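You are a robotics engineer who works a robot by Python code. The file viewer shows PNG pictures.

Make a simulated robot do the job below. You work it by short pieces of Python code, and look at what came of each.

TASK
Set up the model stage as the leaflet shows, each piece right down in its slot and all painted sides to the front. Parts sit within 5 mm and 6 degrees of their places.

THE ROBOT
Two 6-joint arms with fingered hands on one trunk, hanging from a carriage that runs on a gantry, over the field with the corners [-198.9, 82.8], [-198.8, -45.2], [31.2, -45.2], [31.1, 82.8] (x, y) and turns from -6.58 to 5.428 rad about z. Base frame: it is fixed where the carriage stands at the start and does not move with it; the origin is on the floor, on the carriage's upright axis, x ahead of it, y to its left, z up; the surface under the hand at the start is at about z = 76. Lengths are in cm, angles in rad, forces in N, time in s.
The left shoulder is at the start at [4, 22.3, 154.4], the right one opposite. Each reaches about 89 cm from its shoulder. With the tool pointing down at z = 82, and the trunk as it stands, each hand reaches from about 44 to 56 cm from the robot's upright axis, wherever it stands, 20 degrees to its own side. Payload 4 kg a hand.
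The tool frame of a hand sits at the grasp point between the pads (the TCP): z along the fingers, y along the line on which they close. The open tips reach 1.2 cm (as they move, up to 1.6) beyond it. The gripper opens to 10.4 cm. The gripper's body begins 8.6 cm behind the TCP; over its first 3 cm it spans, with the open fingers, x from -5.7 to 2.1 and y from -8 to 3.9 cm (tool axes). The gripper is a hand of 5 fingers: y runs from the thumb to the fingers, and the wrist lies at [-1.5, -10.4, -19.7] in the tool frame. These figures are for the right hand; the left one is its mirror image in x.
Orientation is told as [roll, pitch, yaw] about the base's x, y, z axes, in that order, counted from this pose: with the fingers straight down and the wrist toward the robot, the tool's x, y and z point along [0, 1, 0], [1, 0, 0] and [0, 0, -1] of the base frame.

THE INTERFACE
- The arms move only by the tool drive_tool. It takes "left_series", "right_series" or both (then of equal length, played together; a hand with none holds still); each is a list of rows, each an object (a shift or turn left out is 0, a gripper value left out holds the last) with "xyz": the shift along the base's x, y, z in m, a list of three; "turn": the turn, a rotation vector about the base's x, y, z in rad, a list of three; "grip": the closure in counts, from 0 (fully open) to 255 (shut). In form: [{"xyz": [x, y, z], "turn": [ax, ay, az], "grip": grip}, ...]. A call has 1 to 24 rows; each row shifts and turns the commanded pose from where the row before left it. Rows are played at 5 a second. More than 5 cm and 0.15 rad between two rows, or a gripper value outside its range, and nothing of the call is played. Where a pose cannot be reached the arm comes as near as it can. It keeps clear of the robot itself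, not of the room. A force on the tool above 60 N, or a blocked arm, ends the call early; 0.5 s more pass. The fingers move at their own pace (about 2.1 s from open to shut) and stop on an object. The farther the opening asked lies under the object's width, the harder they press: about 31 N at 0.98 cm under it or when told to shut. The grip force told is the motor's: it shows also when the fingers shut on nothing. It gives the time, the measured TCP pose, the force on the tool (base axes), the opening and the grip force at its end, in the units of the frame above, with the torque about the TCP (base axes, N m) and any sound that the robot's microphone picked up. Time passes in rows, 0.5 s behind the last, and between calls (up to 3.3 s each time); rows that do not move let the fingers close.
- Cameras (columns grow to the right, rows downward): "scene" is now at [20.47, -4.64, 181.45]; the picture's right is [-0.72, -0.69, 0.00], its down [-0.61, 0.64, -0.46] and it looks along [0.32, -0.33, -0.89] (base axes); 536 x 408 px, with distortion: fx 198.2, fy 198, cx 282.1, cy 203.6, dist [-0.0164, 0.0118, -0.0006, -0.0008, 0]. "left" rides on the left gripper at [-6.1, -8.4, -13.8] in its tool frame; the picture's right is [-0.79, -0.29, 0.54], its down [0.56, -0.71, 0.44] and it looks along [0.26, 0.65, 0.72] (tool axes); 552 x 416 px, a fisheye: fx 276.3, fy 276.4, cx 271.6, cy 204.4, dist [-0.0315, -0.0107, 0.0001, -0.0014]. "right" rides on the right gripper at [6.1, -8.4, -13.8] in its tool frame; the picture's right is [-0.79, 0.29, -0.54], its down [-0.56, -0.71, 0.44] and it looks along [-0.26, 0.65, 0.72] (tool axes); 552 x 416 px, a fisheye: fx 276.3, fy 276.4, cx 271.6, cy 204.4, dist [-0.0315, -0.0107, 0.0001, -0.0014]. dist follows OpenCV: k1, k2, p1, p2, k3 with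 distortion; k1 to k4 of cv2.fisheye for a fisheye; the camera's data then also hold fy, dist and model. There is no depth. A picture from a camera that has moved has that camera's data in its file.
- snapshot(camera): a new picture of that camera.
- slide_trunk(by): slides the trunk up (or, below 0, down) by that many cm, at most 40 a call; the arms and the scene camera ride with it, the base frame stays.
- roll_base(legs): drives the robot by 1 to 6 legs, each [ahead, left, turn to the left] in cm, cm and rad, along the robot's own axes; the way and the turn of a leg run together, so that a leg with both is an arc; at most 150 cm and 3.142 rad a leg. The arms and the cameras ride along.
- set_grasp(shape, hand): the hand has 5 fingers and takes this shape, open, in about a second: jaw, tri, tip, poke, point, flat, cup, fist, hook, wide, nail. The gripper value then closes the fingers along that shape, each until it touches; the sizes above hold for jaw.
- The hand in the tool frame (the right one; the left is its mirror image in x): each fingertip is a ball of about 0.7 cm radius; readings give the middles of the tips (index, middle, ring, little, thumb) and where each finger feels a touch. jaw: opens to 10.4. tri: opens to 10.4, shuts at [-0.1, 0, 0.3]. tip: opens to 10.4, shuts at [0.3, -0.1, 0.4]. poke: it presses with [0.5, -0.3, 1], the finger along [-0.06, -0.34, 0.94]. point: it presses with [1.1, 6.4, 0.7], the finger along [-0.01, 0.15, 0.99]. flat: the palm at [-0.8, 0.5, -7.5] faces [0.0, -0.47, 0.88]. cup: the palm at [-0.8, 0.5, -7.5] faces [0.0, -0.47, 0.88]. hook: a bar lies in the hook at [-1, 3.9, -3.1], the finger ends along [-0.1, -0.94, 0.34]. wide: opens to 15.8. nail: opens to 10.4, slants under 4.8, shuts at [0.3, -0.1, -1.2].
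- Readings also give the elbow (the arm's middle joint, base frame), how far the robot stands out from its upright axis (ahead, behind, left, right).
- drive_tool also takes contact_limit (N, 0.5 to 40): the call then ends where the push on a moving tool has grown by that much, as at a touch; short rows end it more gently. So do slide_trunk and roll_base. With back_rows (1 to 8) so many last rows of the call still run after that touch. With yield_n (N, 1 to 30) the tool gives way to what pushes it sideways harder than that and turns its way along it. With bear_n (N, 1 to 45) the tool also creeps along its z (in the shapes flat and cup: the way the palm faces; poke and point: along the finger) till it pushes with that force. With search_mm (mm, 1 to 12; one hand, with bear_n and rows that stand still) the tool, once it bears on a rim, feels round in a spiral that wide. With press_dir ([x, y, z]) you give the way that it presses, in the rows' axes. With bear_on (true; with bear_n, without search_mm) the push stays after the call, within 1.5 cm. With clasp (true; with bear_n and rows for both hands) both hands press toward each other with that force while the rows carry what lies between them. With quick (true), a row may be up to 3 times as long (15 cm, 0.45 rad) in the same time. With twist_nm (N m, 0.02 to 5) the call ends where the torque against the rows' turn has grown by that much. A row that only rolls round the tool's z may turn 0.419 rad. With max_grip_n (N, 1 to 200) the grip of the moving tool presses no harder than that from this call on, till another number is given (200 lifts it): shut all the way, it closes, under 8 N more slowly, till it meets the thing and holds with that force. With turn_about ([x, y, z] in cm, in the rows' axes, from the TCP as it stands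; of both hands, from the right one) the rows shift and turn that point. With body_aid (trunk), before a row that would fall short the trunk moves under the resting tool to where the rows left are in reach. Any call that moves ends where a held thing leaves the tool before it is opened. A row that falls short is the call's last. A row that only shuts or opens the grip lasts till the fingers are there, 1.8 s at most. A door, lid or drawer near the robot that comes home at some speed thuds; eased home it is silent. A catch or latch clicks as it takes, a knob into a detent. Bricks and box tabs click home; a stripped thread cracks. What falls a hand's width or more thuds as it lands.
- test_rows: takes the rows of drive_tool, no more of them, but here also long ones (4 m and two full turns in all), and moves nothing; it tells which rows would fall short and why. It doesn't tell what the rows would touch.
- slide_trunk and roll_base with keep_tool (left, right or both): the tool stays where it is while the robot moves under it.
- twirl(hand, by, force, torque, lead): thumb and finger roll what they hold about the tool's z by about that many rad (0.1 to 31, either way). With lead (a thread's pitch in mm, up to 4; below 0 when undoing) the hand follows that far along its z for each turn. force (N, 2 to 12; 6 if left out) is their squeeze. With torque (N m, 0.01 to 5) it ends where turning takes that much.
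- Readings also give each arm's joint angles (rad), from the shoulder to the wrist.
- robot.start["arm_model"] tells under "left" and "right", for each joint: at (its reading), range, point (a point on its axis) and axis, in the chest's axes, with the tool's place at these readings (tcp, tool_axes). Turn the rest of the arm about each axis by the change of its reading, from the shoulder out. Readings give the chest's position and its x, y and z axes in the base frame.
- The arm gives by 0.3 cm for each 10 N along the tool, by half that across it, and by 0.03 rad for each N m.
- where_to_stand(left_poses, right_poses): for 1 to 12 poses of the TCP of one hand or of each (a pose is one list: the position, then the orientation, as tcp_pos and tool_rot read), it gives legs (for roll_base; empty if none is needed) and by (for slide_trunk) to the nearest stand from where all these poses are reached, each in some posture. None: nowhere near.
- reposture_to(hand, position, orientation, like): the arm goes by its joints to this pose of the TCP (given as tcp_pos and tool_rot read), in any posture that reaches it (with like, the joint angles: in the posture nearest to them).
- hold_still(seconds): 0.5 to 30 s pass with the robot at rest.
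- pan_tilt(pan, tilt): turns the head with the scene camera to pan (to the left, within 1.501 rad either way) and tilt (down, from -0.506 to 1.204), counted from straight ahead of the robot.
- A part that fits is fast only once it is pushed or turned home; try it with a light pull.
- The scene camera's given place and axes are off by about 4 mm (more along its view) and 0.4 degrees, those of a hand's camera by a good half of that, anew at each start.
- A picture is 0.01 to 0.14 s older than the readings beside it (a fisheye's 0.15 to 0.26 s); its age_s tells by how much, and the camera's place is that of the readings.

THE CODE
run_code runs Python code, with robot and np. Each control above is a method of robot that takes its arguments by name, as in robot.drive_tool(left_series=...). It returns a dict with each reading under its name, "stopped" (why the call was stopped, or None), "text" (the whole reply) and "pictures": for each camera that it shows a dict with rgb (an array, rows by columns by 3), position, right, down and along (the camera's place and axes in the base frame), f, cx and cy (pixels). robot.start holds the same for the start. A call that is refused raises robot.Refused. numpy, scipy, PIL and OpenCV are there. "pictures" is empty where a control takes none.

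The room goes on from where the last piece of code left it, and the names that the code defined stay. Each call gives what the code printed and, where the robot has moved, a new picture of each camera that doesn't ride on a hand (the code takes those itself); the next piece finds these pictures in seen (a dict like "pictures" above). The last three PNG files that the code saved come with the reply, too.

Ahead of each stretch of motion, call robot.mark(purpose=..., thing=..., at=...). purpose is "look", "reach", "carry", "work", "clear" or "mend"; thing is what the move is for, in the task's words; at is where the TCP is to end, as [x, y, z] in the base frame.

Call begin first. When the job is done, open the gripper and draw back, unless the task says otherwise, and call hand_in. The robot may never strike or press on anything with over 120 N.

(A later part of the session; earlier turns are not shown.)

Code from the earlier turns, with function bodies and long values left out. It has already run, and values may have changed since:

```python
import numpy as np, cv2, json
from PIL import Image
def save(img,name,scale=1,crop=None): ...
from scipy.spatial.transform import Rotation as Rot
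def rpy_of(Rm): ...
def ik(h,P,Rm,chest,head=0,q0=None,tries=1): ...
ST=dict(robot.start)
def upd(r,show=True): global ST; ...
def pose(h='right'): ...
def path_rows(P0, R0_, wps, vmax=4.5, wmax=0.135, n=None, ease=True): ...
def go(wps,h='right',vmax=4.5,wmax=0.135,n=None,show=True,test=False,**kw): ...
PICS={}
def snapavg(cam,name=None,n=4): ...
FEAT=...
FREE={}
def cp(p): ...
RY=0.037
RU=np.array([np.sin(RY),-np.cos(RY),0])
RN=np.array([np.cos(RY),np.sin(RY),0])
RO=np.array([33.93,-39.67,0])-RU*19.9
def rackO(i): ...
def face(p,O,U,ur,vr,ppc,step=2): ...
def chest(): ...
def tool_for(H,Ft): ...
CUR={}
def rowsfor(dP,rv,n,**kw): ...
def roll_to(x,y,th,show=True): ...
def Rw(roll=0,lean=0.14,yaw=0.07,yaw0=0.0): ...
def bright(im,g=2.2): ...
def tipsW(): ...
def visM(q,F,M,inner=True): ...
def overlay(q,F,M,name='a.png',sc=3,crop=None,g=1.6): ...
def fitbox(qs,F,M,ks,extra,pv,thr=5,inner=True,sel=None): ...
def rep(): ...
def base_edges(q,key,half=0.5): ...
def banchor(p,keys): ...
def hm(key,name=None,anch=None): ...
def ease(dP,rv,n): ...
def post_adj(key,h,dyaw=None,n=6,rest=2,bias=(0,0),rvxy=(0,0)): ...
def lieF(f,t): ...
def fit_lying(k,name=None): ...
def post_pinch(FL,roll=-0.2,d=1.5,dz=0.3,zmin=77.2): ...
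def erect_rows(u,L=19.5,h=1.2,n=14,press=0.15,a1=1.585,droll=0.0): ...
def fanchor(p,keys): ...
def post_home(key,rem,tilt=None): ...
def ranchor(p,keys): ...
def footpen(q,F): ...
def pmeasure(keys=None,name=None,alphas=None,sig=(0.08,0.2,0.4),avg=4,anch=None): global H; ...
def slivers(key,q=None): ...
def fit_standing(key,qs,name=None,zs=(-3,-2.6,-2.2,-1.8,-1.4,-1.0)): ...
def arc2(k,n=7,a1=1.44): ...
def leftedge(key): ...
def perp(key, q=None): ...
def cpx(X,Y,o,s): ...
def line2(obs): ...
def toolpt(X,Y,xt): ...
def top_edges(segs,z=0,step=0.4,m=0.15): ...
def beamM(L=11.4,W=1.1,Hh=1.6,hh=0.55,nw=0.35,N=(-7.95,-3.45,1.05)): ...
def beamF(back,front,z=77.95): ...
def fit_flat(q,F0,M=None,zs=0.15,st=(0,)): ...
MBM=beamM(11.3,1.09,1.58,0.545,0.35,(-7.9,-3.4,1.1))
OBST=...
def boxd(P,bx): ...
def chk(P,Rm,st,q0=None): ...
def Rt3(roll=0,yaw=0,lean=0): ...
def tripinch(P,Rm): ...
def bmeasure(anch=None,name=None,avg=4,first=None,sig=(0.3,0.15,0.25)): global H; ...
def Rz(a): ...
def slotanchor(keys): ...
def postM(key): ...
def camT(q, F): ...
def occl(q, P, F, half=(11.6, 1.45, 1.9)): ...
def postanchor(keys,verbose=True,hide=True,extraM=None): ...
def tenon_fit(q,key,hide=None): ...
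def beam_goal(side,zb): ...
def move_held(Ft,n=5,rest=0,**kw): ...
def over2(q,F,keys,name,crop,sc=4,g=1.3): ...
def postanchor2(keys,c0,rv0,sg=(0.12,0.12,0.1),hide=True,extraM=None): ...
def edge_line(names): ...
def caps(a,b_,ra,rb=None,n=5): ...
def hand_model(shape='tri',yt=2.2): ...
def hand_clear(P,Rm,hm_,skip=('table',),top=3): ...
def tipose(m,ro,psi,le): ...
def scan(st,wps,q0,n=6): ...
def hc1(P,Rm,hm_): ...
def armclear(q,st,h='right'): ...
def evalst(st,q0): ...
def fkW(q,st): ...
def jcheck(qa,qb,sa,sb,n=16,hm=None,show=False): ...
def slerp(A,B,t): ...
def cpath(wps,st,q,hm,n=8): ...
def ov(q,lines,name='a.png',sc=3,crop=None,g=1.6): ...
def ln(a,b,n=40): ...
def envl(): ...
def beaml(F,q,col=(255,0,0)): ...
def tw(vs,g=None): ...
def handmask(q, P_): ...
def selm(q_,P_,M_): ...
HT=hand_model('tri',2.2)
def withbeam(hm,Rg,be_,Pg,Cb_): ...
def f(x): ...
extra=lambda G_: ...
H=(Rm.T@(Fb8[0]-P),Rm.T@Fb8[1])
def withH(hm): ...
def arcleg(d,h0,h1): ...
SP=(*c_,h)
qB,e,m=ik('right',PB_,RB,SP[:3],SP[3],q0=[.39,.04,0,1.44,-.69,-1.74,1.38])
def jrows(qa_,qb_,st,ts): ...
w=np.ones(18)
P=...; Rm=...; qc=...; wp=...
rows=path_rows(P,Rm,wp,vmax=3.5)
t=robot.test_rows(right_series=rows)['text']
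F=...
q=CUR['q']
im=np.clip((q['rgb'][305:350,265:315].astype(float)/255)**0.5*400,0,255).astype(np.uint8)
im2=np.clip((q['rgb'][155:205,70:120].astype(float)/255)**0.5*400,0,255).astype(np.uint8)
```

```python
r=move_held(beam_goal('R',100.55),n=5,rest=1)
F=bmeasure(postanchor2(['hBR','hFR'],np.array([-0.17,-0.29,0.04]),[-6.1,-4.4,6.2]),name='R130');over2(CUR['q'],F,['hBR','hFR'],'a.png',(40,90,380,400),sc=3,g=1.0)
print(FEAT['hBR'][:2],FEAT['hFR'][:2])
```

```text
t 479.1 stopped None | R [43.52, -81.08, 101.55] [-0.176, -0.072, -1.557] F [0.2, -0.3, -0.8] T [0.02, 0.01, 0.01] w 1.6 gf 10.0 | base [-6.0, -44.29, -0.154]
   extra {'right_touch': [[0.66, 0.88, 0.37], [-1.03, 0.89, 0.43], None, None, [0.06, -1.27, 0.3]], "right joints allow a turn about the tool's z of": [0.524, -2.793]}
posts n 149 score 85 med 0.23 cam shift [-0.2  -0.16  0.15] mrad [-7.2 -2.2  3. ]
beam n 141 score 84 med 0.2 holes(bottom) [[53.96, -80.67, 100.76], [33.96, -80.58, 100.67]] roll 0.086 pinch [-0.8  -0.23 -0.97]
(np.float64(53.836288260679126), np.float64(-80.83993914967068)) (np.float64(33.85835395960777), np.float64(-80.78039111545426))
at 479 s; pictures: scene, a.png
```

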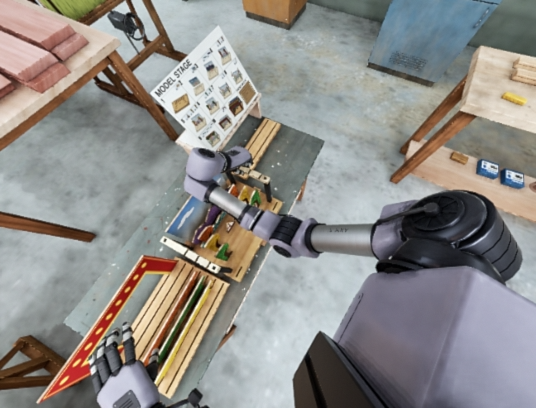

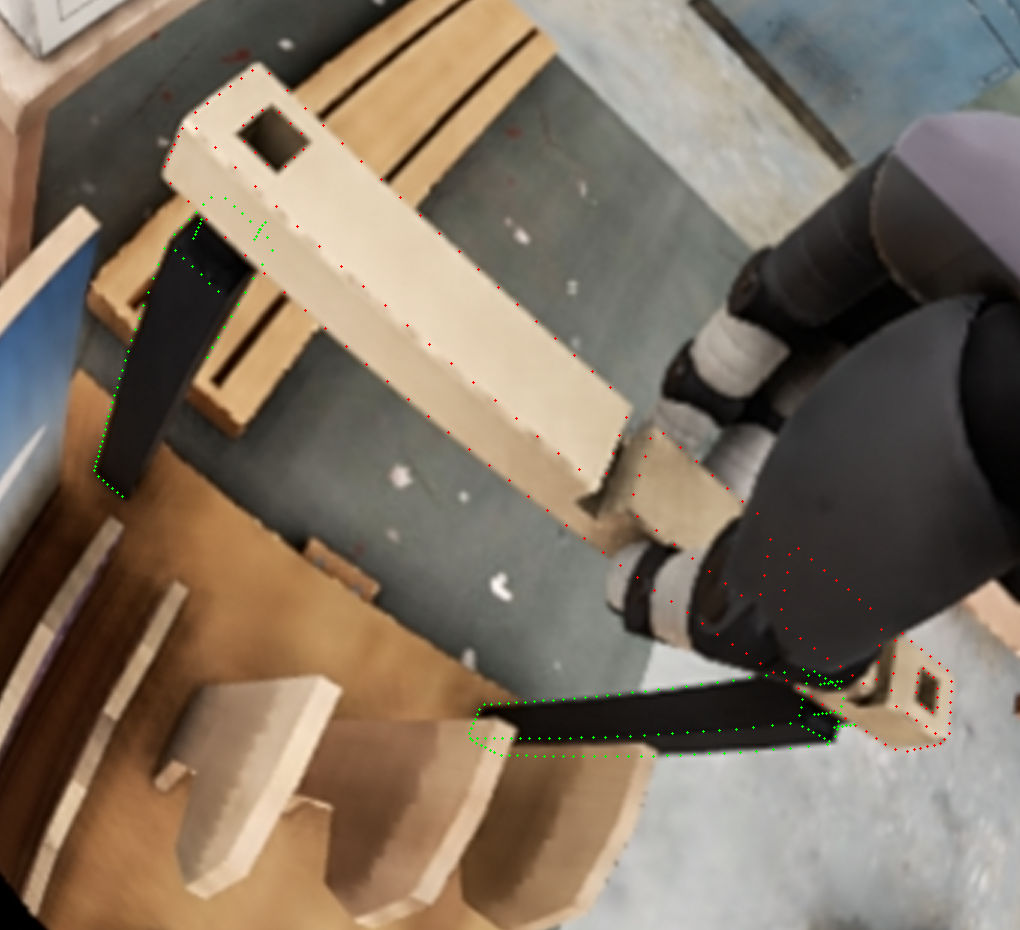

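```python
rows=[{'xyz':[-0.0006,-0.0005,-0.002]},{'xyz':[-0.0004,-0.0004,-0.002]}]+rowsfor([0,0,-2.3],[0,0,0],7)
r=upd(robot.drive_tool(right_series=rows,contact_limit=4))
F=bmeasure(postanchor2(['hBR','hFR'],np.array([-0.2,-0.2,0.1]),[-6.6,-3.3,4.5]),name='R131');save(CUR['q']['rgb'],'a.png',3,crop=(40,90,380,400))
```

```text
t 481.4 stopped stopped in row 9 (right hand): the force on the tool changed by as much as was asked; the commanded pose now lies on the row's line, as far along as the tool got | R [43.48, -81.09, 99.66] [-0.176, -0.072, -1.557] F [-1.0, -0.8, 1.8] T [0.01, 0.05, 0.02] w 1.6 gf 10.2 | base [-6.0, -44.29, -0.154]
   extra {'right_touch': [[0.63, 0.87, 0.45], [-1.0, 0.87, 0.39], None, None, [0.08, -1.37, 0.27]], "right joints allow a turn about the tool's z of": [0.524, -2.967], 'stopped in row 9 (right hand)': "the force on the tool changed by as much as was asked; the commanded pose now lies on the row's line, as far along as the tool got"}
posts n 101 score 70 med 0.14 cam shift [-0.28 -0.13  0.22] mrad [-8.3  2.2  7.2]
beam n 143 score 85 med 0.21 holes(bottom) [[53.94, -80.87, 98.88], [33.94, -80.73, 98.87]] roll -0.003 pinch [-0.9  -0.05 -1.03]
at 481 s; pictures: scene, a.png
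```

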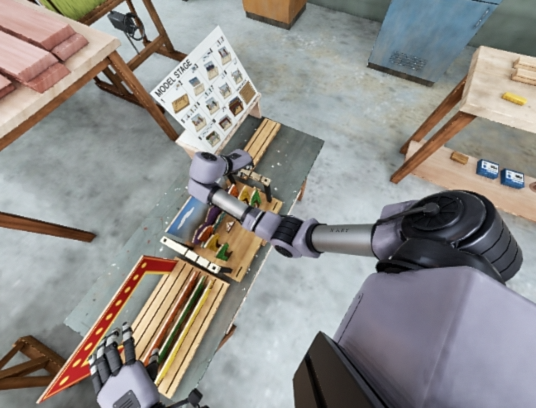

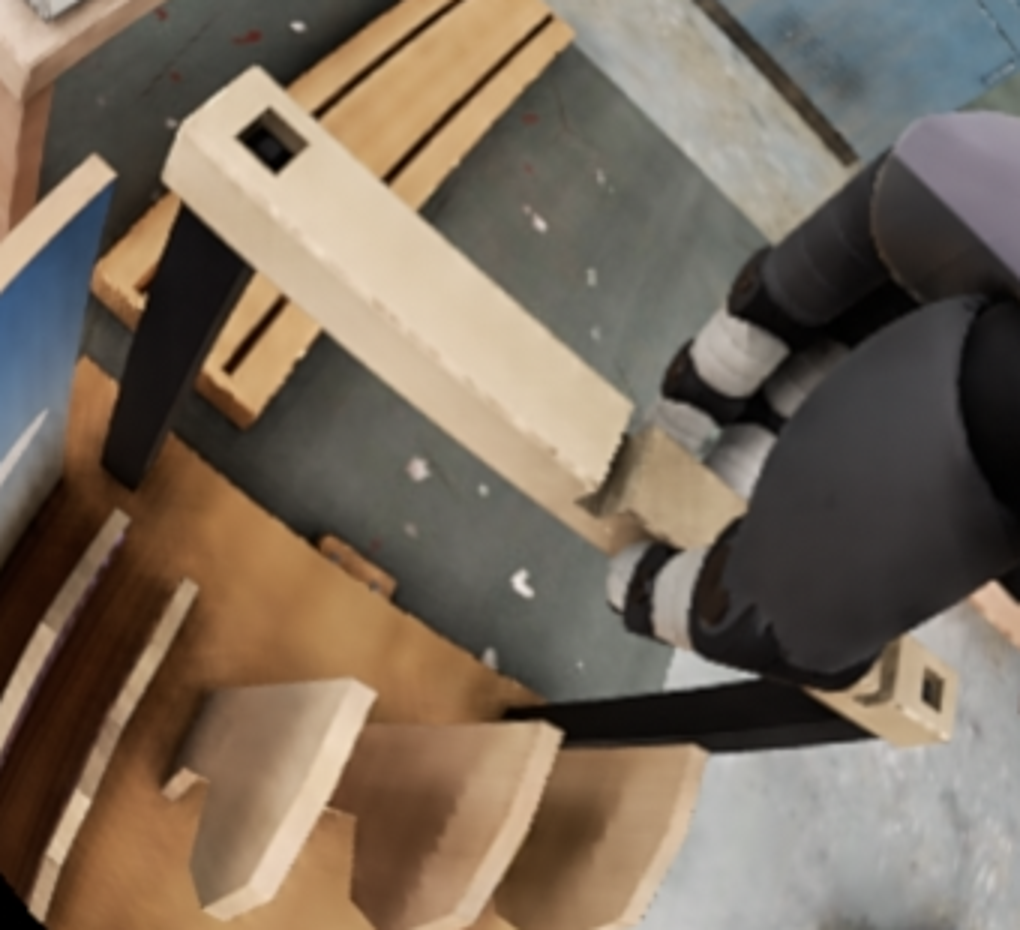

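```python
r=upd(robot.drive_tool(right_series=[{'xyz':[-0.0003,0,-0.002]},{'xyz':[0,0,-0.002]},{'xyz':[0,0,-0.002]}],contact_limit=4))
F=bmeasure(postanchor2(['hBR','hFR'],np.array([-0.2,-0.2,0.1]),[-6.6,-3.3,4.5]),name='R132')
def cr(k,c,w=22): 
    a=PICS[k]['rgb'][c[1]-w:c[1]+w,c[0]-w:c[0]+w].astype(float)/255;return np.clip(a**0.6*300,0,255).astype(np.uint8)
save(np.vstack([np.hstack([cr('R113',(120,158)),cr('R131',(130,137)),cr('R132',(130,137))]),np.hstack([cr('R113',(357,318)),cr('R131',(345,322)),cr('R132',(345,322))])]),'a.png',9)
```

```text
t 482.6 stopped stopped in row 3 (right hand): the force on the tool changed by as much as was asked; the commanded pose now lies on the row's line, as far along as the tool got | R [43.42, -81.22, 99.54] [-0.177, -0.072, -1.56] F [-0.6, 0.1, 1.8] T [-0.01, 0.0, 0.03] w 1.6 gf 9.9 | base [-6.0, -44.29, -0.154]
   extra {'right_touch': [[0.73, 0.93, 0.37], [-0.99, 0.94, 0.42], None, None, [-0.02, -1.25, 0.35]], "right joints allow a turn about the tool's z of": [0.524, -2.967], 'stopped in row 3 (right hand)': "the force on the tool changed by as much as was asked; the commanded pose now lies on the row's line, as far along as the tool got"}
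posts n 102 score 70 med 0.15 cam shift [-0.22 -0.1   0.2 ] mrad [-6.4  2.7 12.8]
beam n 146 score 90 med 0.21 holes(bottom) [[53.94, -80.91, 98.76], [33.95, -80.75, 98.76]] roll 0.001 pinch [-0.95 -0.09 -1.03]
at 483 s; pictures: scene, a.png
```

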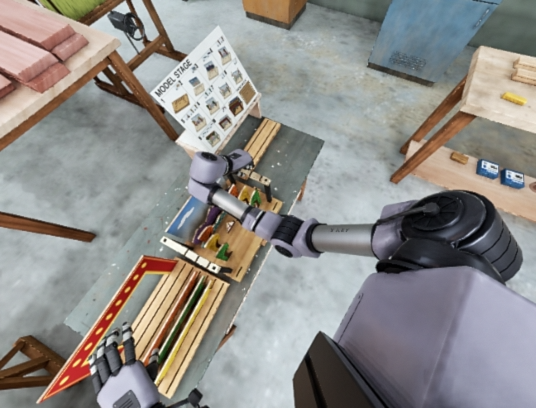

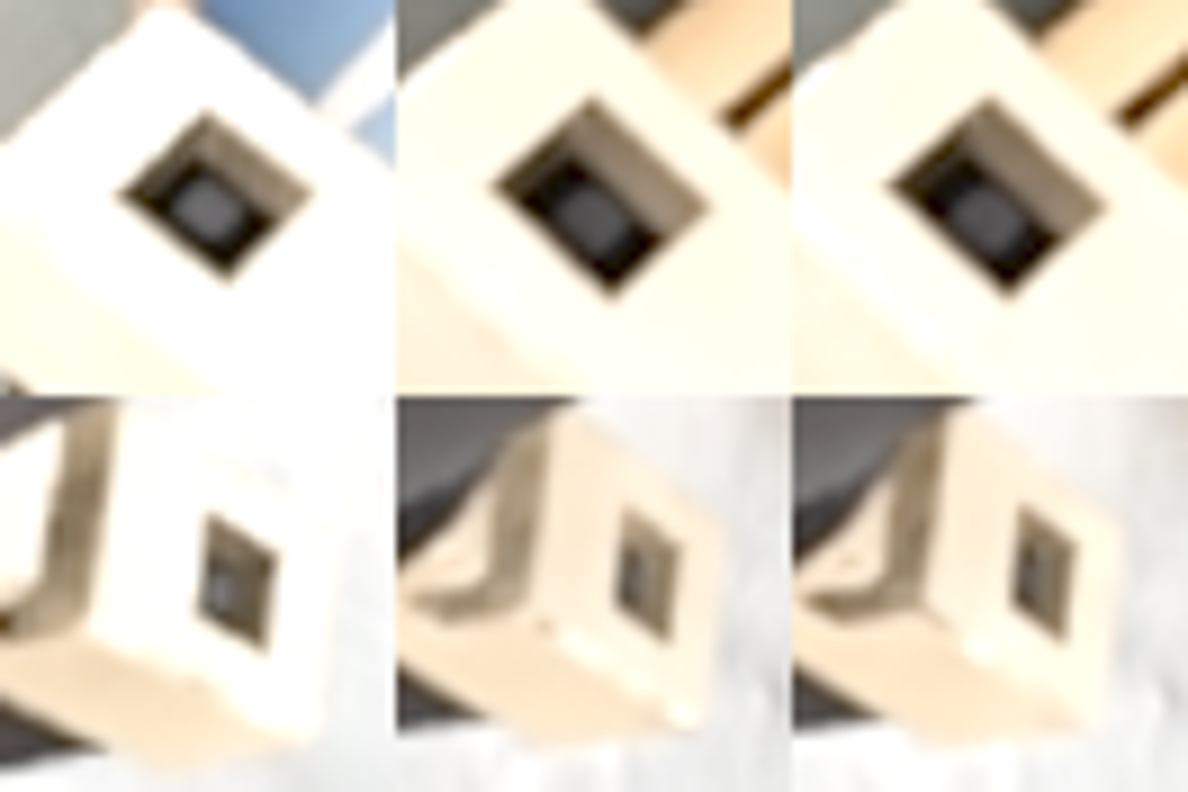

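```python
print(list(FEAT.keys()),list(FREE.keys()))
O1=np.r_[rackO(1)[:2],81]
for k in PICS:
    q_=cp(k);d=O1-q_['position']
    if np.linalg.norm(d)<45 and d@q_['along']/np.linalg.norm(d)>0.6: print(k,q_['position'].round(1),end='; ')
```

```text
['hBL', 'hBR', 'hFL', 'hFR', 'oL', 'oR', 'yL', 'yR', 'gL', 'gR', 'boat', 'pL', 'pR'] ['sun', 'dot0', 'dot1', 'dot2', 'dot3', 'dot4', 'dot5', 'dot6', 'dot7', 'dot8']
R25 [ 20.5 -14.1  96.4]; R26 [ 20.5 -14.2  92. ]; R27 [ 22.6 -14.1 101.6]; R32 [ 36.7 -14.5 104.8]; R33 [ 37.2 -14.   98.3];
at 483 s; pictures: none, as the robot has not moved
```

```python
print(RO,RU,RN,RY)
ims=[]
for k,i in(('R27',1),('R25',1),('R32',3),('R33',3)):
    q_=cp(k);O=np.r_[rackO(i)[:2],0]-0.3*np.r_[RN[:2],0]
    ims.append(face(q_,O,np.r_[RU[:2],0],(-22,22),(76,86),26,2))
Image.fromarray(np.vstack(ims)).save('a.png');save(bright(PICS['R27']['rgb'],1.2),'b.png',2)
```

```text
[ 33.19 -19.78   0.  ] [ 0.04 -1.    0.  ] [1.   0.04 0.  ] 0.037
at 483 s; pictures: a.png, b.png
```

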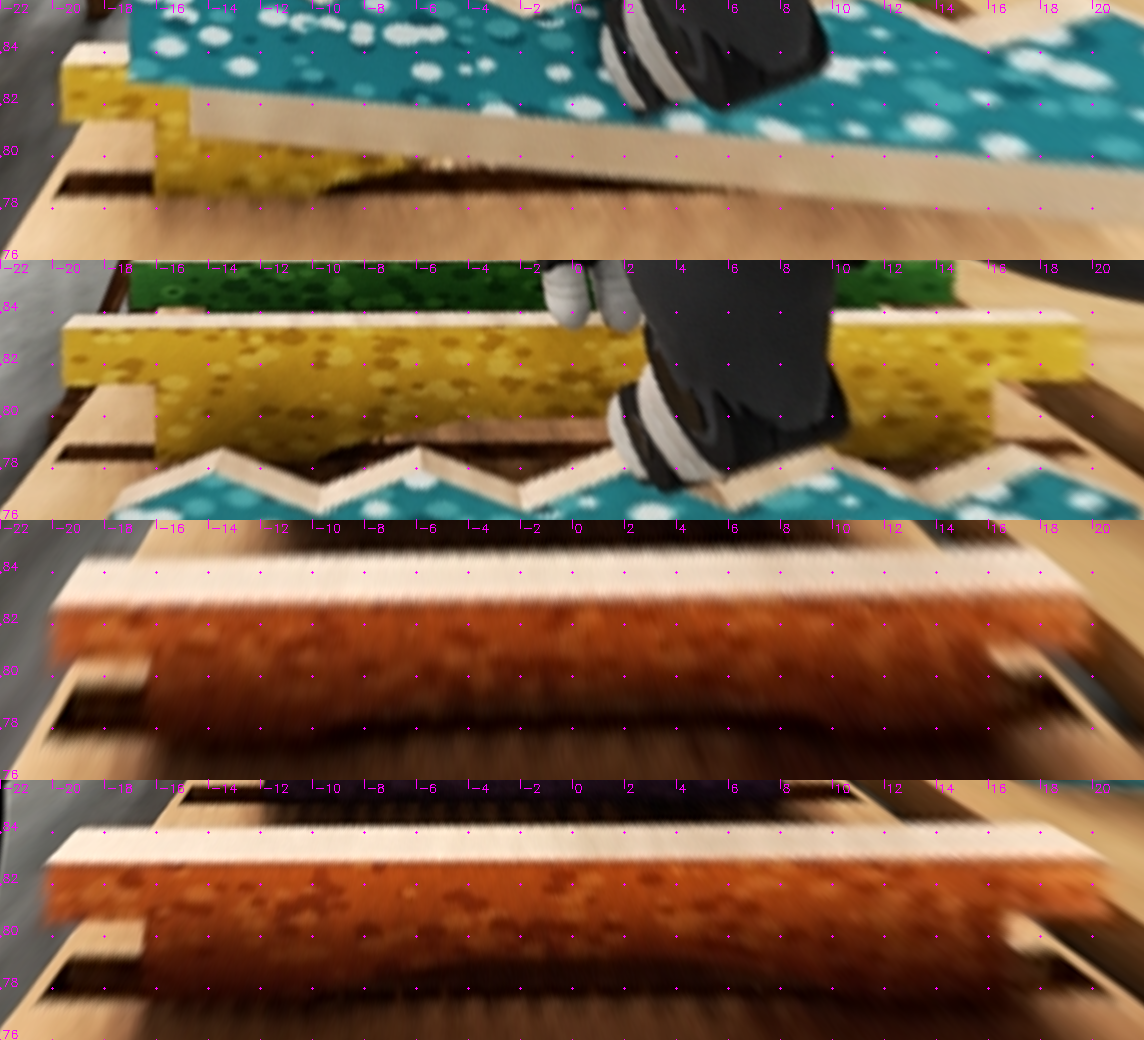

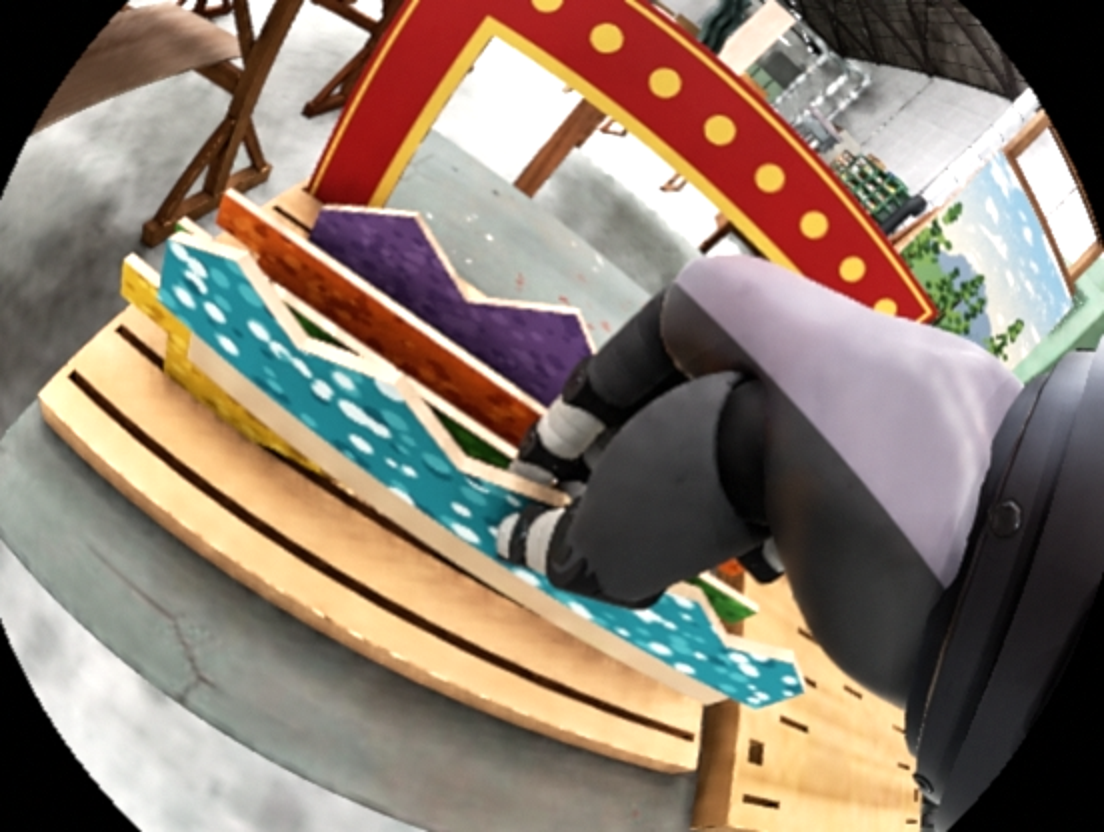

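```python
OBST['beamR']=([32.5,-82,98.5],[55.2,-79.6,100.2])
SL=(-6,3,141,0);SC=(-4,-40,141,0);Rb=Rw(0,0.145,0.065,RY)
for P_,st in(([44.7,-19.4,81.9],SL),([37,-19.6,81.9],SL),([44.7,-19.4,108],SL),([37,-19.6,108],SL),([45,-63,100],SC),([45,-63,108],SC),([36,-63,100],SC),([36,-63,108],SC),([36,-63,108],(-10,-40,141,0)),([37,-19.6,108],(-10,3,141,0)),([45,-63,100],(-10,-40,141,0)),([44.7,-19.4,81.9],(-10,3,141,0))):
    o=chk(P_,Rb,st);print(P_,st,o[0],o[1],o[2].round(2))
P,Rm=pose();c_,h=chest();Pt=np.array([43,-19.5,105.5])
Pa=np.r_[c_[:2],0]+Rz(h)@(Pt-np.r_[SL[:2],0]);Ra=Rz(h)@Rb
wp=[(P+[0,0,4],Rm),(P+[-0.3,3,6.2],slerp(Rm,Ra,0.25)),(Pa,Ra)]
qa,o=cpath([(P+[0,0,2.5],Rm)]+wp,SP,ST['right_joint angles'],HT);print(Pa,qa.round(2),o,jcheck(qa,qa,SP,SL,hm=HT))
```

```text
[44.7, -19.4, 81.9] (-6, 3, 141, 0) 1.6 (14.3, 'wrist', 'beamL') [ 0.01 -0.08  0.    1.46  0.02 -0.68 -0.15]
[37, -19.6, 81.9] (-6, 3, 141, 0) 1.55 (15.7, 'wrist', 'beamL') [-0.21 -0.09  0.    1.68  0.04 -0.68 -0.18]
[44.7, -19.4, 108] (-6, 3, 141, 0) 1.2 (25.4, 'wrist', 'pros') [ 0.18 -0.16  0.    2.14 -0.06 -1.53 -0.16]
[37, -19.6, 108] (-6, 3, 141, 0) 0.66 (27.2, 'wrist', 'beamL') [-0.01 -0.22  0.    2.38 -0.08 -1.59 -0.23]
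[45, -63, 100] (-4, -40, 141, 0) 1.42 (15.0, 'wrist', 'beamR') [ 0.01 -0.12  0.    2.05 -0.01 -1.28 -0.15]
[45, -63, 108] (-4, -40, 141, 0) 1.29 (20.3, 'fore1', 'beamL') [ 0.14 -0.14  0.    2.2  -0.04 -1.55 -0.16]
[36, -63, 100] (-4, -40, 141, 0) 1.04 (16.9, 'wrist', 'beamR') [-0.24 -0.17  0.    2.31 -0.01 -1.28 -0.21]
[36, -63, 108] (-4, -40, 141, 0) 0.21 (23.3, 'wrist', 'beamR') [-0.09 -0.22  0.    2.47 -0.07 -1.6  -0.24]
[36, -63, 108] (-10, -40, 141, 0) 1.1 (23.3, 'wrist', 'beamR') [ 0.07 -0.17  0.    2.29 -0.05 -1.57 -0.18]
[37, -19.6, 108] (-10, 3, 141, 0) 1.11 (27.2, 'wrist', 'beamL') [ 0.09 -0.18  0.    2.26 -0.07 -1.56 -0.19]
[45, -63, 100] (-10, -40, 141, 0) 1.54 (15.0, 'wrist', 'beamR') [ 0.17 -0.09  0.    1.85 -0.   -1.24 -0.12]
[44.7, -19.4, 81.9] (-10, 3, 141, 0) 1.64 (14.3, 'wrist', 'beamL') [ 0.13 -0.07  0.    1.32  0.02 -0.66 -0.14]
[ 39.17 -74.19 105.5 ] [ 0.09 -0.16  0.    2.16 -0.05 -1.46 -0.17] (np.float64(0.0), np.float64(0.06), np.float64(1.41), (15.8, 'wrist', 'beamR'), (0.9, 'thumb', 'beamR')) ((16.2, 'wrist', 'beamL'), (4.0, 'thumb', 'beamL'))
at 483 s; pictures: none, as the robot has not moved
```

```python
SL=(-8,3,141,0);SC=(-8,-40.4,141,0)
Pa=np.r_[c_[:2],0]+Rz(h)@(Pt-np.r_[SL[:2],0])
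wp=[(P+[0,0,3.4],Rm),(P+[0,2,5.4],slerp(Rm,Ra,0.25)),(Pa,Ra,208)]
print(cpath([(P+[0,0,2.5],Rm)]+[w[:2] for w in wp],SP,ST['right_joint angles'],HT))
rows=[{'xyz':[0,0,0.0008],'grip':182},{},{}]+path_rows(P,Rm,wp,vmax=3.0)
t=robot.test_rows(right_series=rows)['text'];print(len(rows),t[:100])
if t.startswith('every'):
    robot.mark(purpose='clear',thing='right beam',at=Pa.tolist())
    r=upd(robot.drive_tool(right_series=rows))
    p=snapavg('right','R133');save(p['rgb'],'a.png',2)
    if not r['stopped']:
        robot.mark(purpose='reach',thing='orange border',at=[44.7,-19.4,81.9])
        r=roll_to(SL[0],SL[1],0)
        p=snapavg('right','R134');save(p['rgb'],'b.png',2)
```

```text
(array([ 0.14, -0.15,  0.  ,  2.09, -0.05, -1.45, -0.15]), (np.float64(0.0), np.float64(0.09), np.float64(1.4), (15.7, 'wrist', 'beamR'), (0.9, 'thumb', 'beamR')))
17 right hand would fall short: row 7, 8, 9, 10, 11, 12, 13, 14, 15, 16, 17 (row 7: the arm would meet
at 483 s; pictures: scene
```

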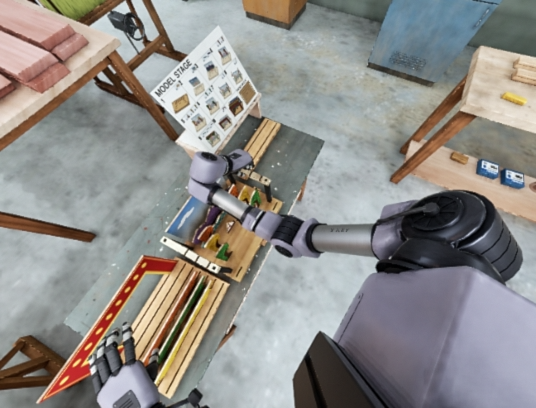

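```python
print(t[:500])
def tryp(wp,pre=3,vmax=3.0):
    rows=[{'xyz':[0,0,0.0008],'grip':182},{},{}][:pre]+path_rows(P,Rm,wp,vmax=vmax);t=robot.test_rows(right_series=rows)['text'];return rows,t
for le in(0.15,0.3):
    Rl=Rot.from_euler('y',-le).as_matrix()
    wp=[(P+[0,0,3.2],Rm),(P+[1,0,5.4],Rl@slerp(Rm,Ra,0.15)),((P+Pa)/2+[1,-1,3],Rl@slerp(Rm,Ra,0.55)),(Pa,Ra,208)]
    rows,t=tryp(wp);print(le,len(rows),t[:200],cpath([(P+[0,0,2.5],Rm)]+[w[:2] for w in wp],SP,ST['right_joint angles'],HT))
```

```text
right hand would fall short: row 7, 8, 9, 10, 11, 12, 13, 14, 15, 16, 17 (row 7: the arm would meet the robot's body; short by 0.8 cm and 0.105 rad; another posture of the arm reaches the last pose; with body_aid the robot looks for a place from which the rows are in reach)
right fingertips at the last pose, as now bent (base frame): [[42.5, -73.8, 105.4], [42.5, -75.5, 105.4], [39.6, -77.0, 112.0], [39.2, -78.6, 112.4], [39.4, -74.3, 105.0]]
0.15 17 right hand would fall short: row 7, 8, 9, 10, 11, 12, 13, 14, 15, 16, 17 (row 7: the arm would meet the robot's body; short by 0.4 cm and 0.07 rad; another posture of the arm reaches the last pose; wi (array([ 0.14, -0.15,  0.  ,  2.09, -0.05, -1.45, -0.15]), (np.float64(0.0), np.float64(0.13), np.float64(1.29), (15.7, 'wrist', 'beamR'), (0.9, 'thumb', 'beamR')))
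0.3 18 right hand would fall short: row 7, 8, 9, 10, 11, 12, 13, 14, 15, 16, 17, 18 (row 7: the arm would meet the robot's body; short by 0.7 cm and 0.122 rad; another posture of the arm reaches the last pos (array([ 0.14, -0.15,  0.  ,  2.09, -0.05, -1.45, -0.15]), (np.float64(0.0), np.float64(0.12), np.float64(1.12), (15.2, 'wrist', 'beamR'), (0.9, 'thumb', 'beamR')))
at 483 s; pictures: scene
```

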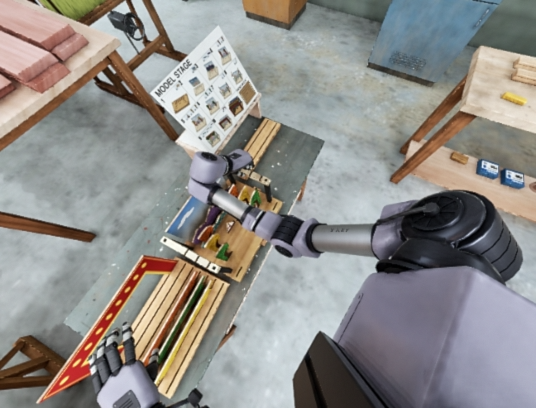

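```python
for dy,Pt in((-2,[43,-21,105.5]),(-4,[43,-21,105.5])):
    Pt=np.array(Pt);Pa=np.r_[c_[:2],0]+Rz(h)@(Pt-np.r_[SL[:2],0])
    wp=[(P+[0,0,3.2],Rm),(P+[-0.7,dy,5.4],slerp(Rm,Ra,0.2)),(P+[-1.5,dy+1.5,6],slerp(Rm,Ra,0.55)),(Pa,Ra,208)]
    rows,t=tryp(wp);q_=np.array(ST['right_joint angles']);js=[]
    for w in wp: q_=ik('right',w[0],w[1],SP[:3],SP[3],q0=q_)[0];js.append(q_[1].round(2))
    print(dy,len(rows),t[:200],js)
    if t.startswith('every'): break
if t.startswith('every'):
    robot.mark(purpose='clear',thing='right beam',at=Pa.tolist())
    r=upd(robot.drive_tool(right_series=rows))
    p=snapavg('right','R133');save(p['rgb'],'a.png',2)
    if not r['stopped']:
        robot.mark(purpose='reach',thing='orange border',at=[44.7,-19.4,81.9])
        r=roll_to(SL[0],SL[1]+0.5,0)
        p=snapavg('right','R134');save(p['rgb'],'b.png',2)
```

```text
-2 17 every row is in reach
right fingertips at the last pose, as now bent (base frame): [[42.3, -75.3, 105.4], [42.3, -77.0, 105.4], [39.4, -78.5, 112.0], [39.0, -80.1, 112.4], [39.2, -75.8, 105.0]] [np.float64(-0.21), np.float64(-0.18), np.float64(-0.17), np.float64(-0.08)]
t 487.3 stopped None | R [40.99, -75.72, 105.59] [-0.006, -0.146, -0.054] F [0.1, 0.3, -0.4] T [-0.02, 0.02, -0.01] w 1.98 gf 0.0 | base [-6.0, -44.29, -0.154]
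   extra {"right joints allow a turn about the tool's z of": [0.175, -1.571]}
t 490.4 stopped None | R [42.9, -20.13, 105.54] [-0.005, -0.145, 0.107] F [-0.5, 0.2, 0.7] T [-0.03, 0.01, -0.03] w 1.98 gf 0.0 | base [-8.48, 3.56, 0.009]
at 490 s; pictures: scene, a.png, b.png
```

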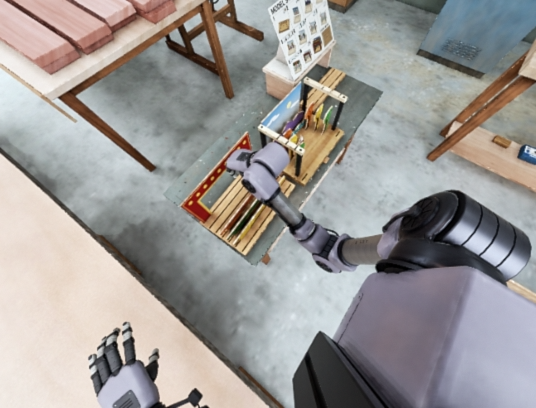

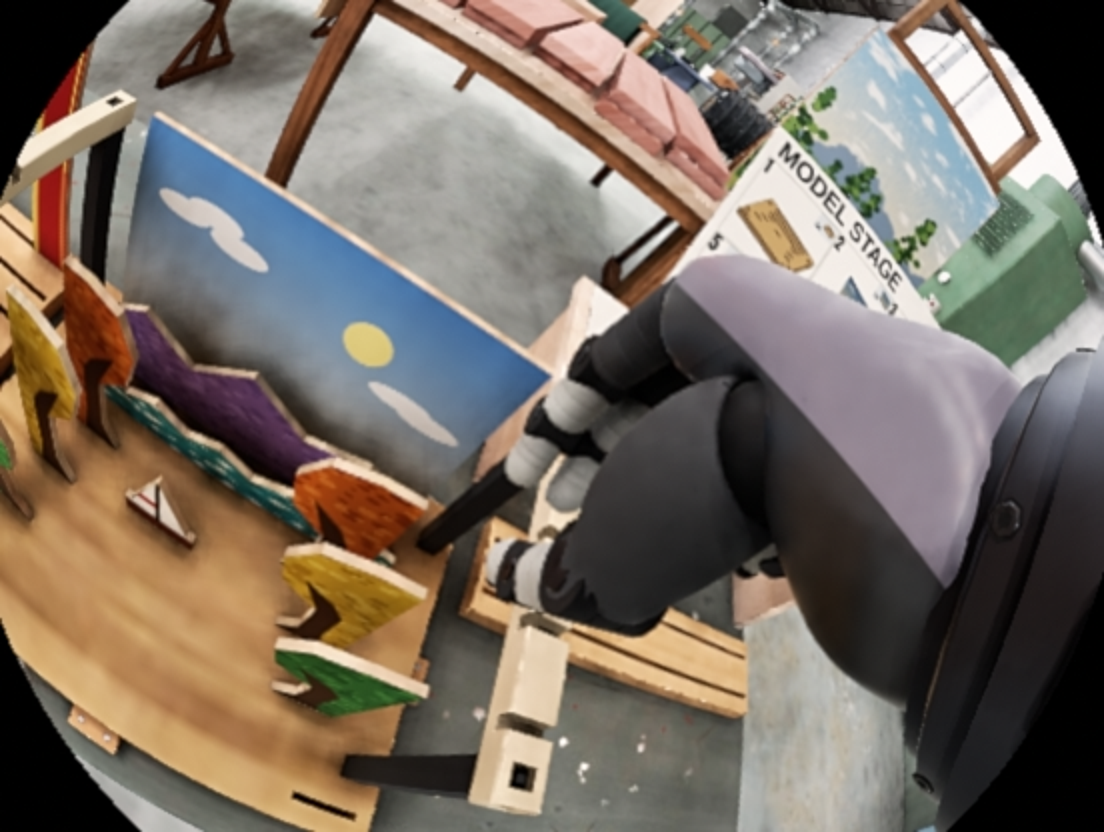

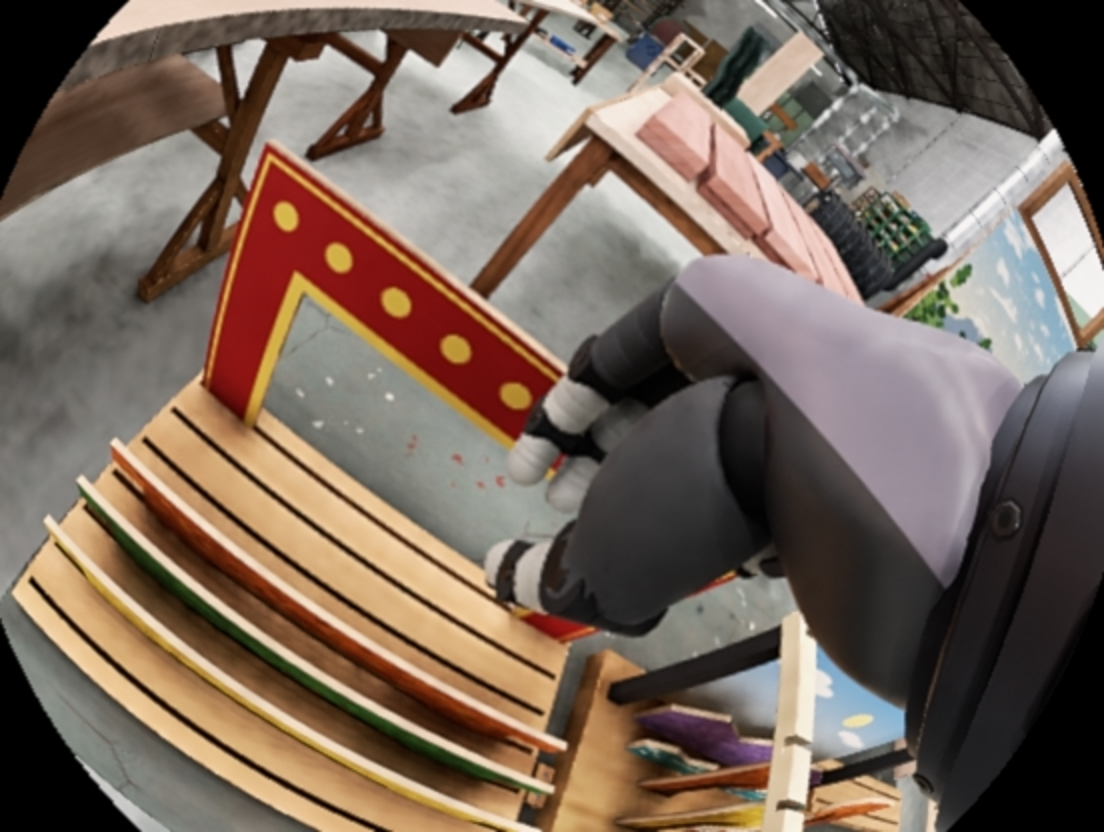

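```python
def extrude(poly,t=0.6,step=0.6,skip=(),m=0.2):
    # poly counter-clockwise in (u,z) seen from the front; frame X=u (to the right), Y=back, Z=up
    out=[];poly=np.array(poly,float);n=len(poly);N=[]
    for i in range(n):
        a,b_=poly[i],poly[(i+1)%n];d=b_-a;L=np.linalg.norm(d);d/=L;N.append(np.array([d[1],0,-d[0]]))
        if i in skip: continue
        for s_ in np.linspace(m,L-m,max(2,int(L/(step if L>5 else step/2)))):
            for sy in(-1,1): out.append(np.r_[a[0]+s_*d[0],sy*t/2,a[1]+s_*d[1],d[0],0,d[1],N[-1],0,sy,0])
    for i in range(n):
        if i in skip or (i-1)%n in skip: continue
        if np.cross(N[i-1],N[i])[1]<-0.5:
            for y in(-0.1,0,0.1): out.append(np.r_[poly[i][0],y,poly[i][1],0,1,0,N[i-1],N[i]])
    return np.array(out)
BW,BE,BU,BH=19.7,2.25,16.1,6.6
def borderM(low=-4.3): return extrude([(BW,0),(-BW,0),(-BW,-BE),(-BU,-BE),(-BU,low),(BU,low),(BU,-BE),(BW,-BE)],skip=(4,))
MBR=borderM()
def brF(O,yaw=0,tilt=0,roll=0): return (np.array(O,float),Rz(yaw)@Rot.from_euler('y',-tilt).as_matrix()@Rot.from_euler('x',roll).as_matrix()@np.array([[0,-1,0],[1,0,0],[0,0,1.]]).T)
def brang(F):
    r_,p_,y_=Rot.from_matrix(F[1]@np.array([[0,-1,0],[1,0,0],[0,0,1.]])).as_euler('xyz');return np.array([y_,-p_,r_])
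def fit_rack(q,i,F0=None,zs=0.15):
    F0=F0 or brF([*rackO(i)[:2],83.4],RY)
    extra=lambda G_:np.r_[(G_[0]-F0[0])/np.array([.6,.8,zs]),(brang(G_)-brang(F0))/np.array([.02,.06,.006])]
    return max((fitbox([q],(F0[0]+[dx,dy,0],F0[1]),MBR,(4,3,2,2),extra,np.zeros(3),thr=6,sel=lambda q_,P_,M_:~handmask(q_,P_)) for dx in(-.5,-.15,.2) for dy in(-.4,.4)),key=lambda o:o[1])
HP=hand_model('tri',1.7);q=cp(p);q['raw']=p;BRF={}
def brl(F,q,col=(0,255,0),M=None):
    P,T_,sil,inn=visM(q,F,MBR if M is None else M);return [(P[sil],col),(P[inn&~sil],(255,0,255))] if (inn&~sil).any() else [(P[sil],col)]
L_=[]
for i in(1,2,3):
    o=fit_rack(q,i);BRF[i]=o[0];print(i,o[1:4],o[0][0].round(2),brang(o[0]).round(3));L_+=brl(o[0],q)
ov(q,L_,sc=4,crop=(10,200,310,416),g=1.0)
```

```text
1 (np.float64(80.64520059731909), np.float64(0.07378043340553156), 96) [ 36.85 -19.6   83.34] [ 0.04  0.02 -0.  ]
2 (np.float64(147.51472939248572), np.float64(0.04757026858821499), 169) [ 40.72 -19.4   83.22] [ 0.04 -0.01  0.  ]
3 (np.float64(160.06810634298216), np.float64(0.05412341807485239), 182) [ 44.55 -19.24  83.23] [0.04 0.02 0.  ]
at 490 s; pictures: a.png
```

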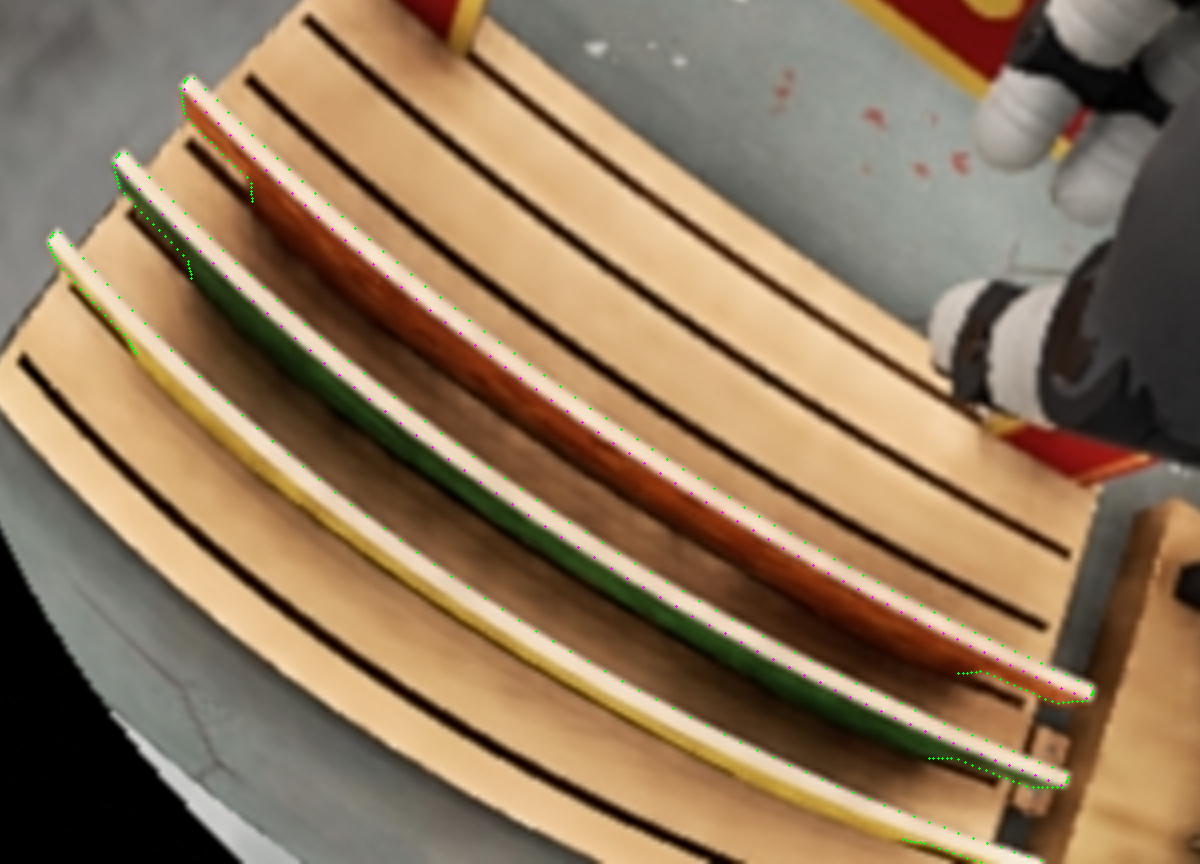

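```python
def bgrasp(F): return F[0]+np.array([0.0,0.1,-1.3])
G=bgrasp(BRF[3]);r=go([(G+[0,0,3.6],Rb,208)],vmax=4.5)
p=snapavg('right','R135');q=cp(p);q['raw']=p;o=fit_rack(q,3,BRF[3],zs=0.25);Fo=o[0];print(o[1:4],Fo[0].round(2),brang(Fo).round(3),((tipsW()[[0,1,4]]-Fo[0])@Fo[1]).round(2))
ov(q,brl(Fo,q),sc=2,g=1.0)
```

```text
t 492.2 stopped None | R [44.63, -19.06, 85.47] [-0.005, -0.145, 0.107] F [-0.6, 0.4, 1.1] T [-0.02, 0.0, -0.01] w 1.98 gf 0.1 | base [-8.49, 3.6, 0.009]
   extra {"right joints allow a turn about the tool's z of": [0.524, -2.967]}
(np.float64(122.50002105008983), np.float64(0.0814964251129962), 146) [ 44.47 -19.26  83.34] [ 0.04  0.   -0.01] [[-1.1   1.87  1.96]
 [ 0.73  2.01  1.97]
 [-0.11 -1.57  1.61]]
at 492 s; pictures: scene, a.png
```

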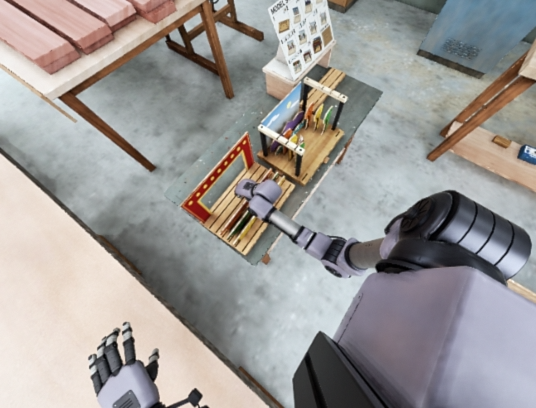

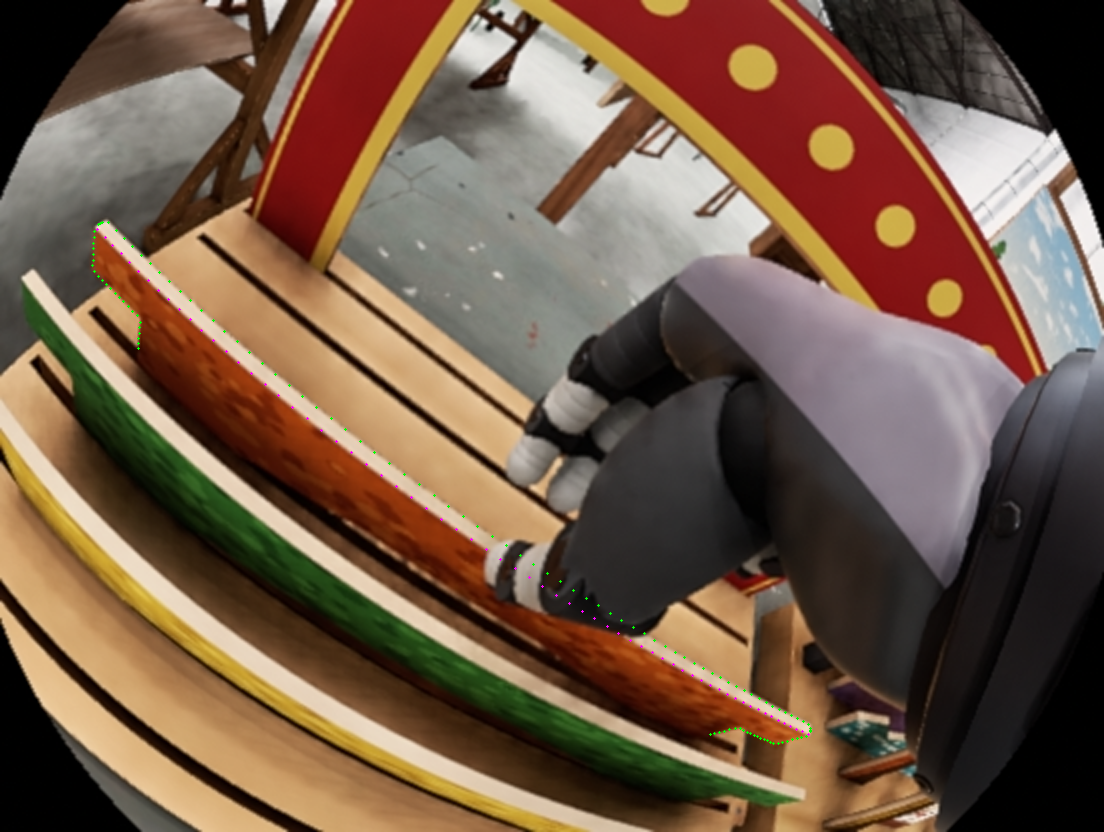

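```python
def bpick(Fo,bias=0.15,g=216,depth=1.15,force=20):
    P,Rm=pose();m=tripinch(P,Rm);G=P+(Fo[0]-m);G[2]=Fo[0][2]-depth
    ST.pop('right_touch',None)
    rows=path_rows(P,Rb,[(G+[bias,0,2.6],Rb,g)],n=2)+path_rows(G+[bias,0,2.6],Rb,[(G+[bias,0,0],Rb)],n=3)
    rows[0]['turn']=Rot.from_matrix(Rb@Rm.T).as_rotvec().tolist()
    r=upd(robot.drive_tool(right_series=rows,contact_limit=2.5));print(((tipsW()[[0,1,4]]-Fo[0])@Fo[1]).round(2))
    if r['stopped']: return r
    r=upd(robot.drive_tool(right_series=[{'grip':255,'xyz':[-bias/200,0,0]},{'xyz':[-bias/200,0,0]},{},{}],max_grip_n=force));print(((tipsW()[[0,1,4]]-Fo[0])@Fo[1]).round(2))
    return r
r=bpick(Fo)
p=snapavg('right','R136');q=cp(p);q['raw']=p;ov(q,brl(Fo,q),sc=2,g=1.0)
```

```text
t 494.0 stopped None | R [44.67, -19.31, 82.33] [0.004, -0.142, 0.095] F [-0.2, -0.1, -0.5] T [-0.02, 0.02, 0.0] w 1.57 gf 0.0 | base [-8.49, 3.6, 0.009]
   extra {"right joints allow a turn about the tool's z of": [0.698, -2.094]}
[[-0.68  1.7  -1.14]
 [ 0.97  1.83 -1.15]
 [ 0.14 -1.32 -1.53]]
t 496.0 stopped None | R [44.41, -19.35, 82.29] [0.004, -0.142, 0.095] F [0.4, 0.3, -0.5] T [0.0, -0.02, 0.03] w 0.06 gf 20.0 | base [-8.49, 3.6, 0.009]
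   extra {'left_mean force': [-0.06, -0.17, 0.03], 'right_mean force': [0.0, -0.18, 0.2], 'right_touch': [[0.59, 0.28, 0.34], [-1.02, 0.15, 0.37], None, None, [-0.09, -0.42, 0.35]], "right joints allow a turn about the tool's z of": [0.698, -2.094]}
[[-0.52  0.69 -1.4 ]
 [ 1.01  0.61 -1.38]
 [ 0.19 -0.82 -1.37]]
at 496 s; pictures: scene, a.png
```

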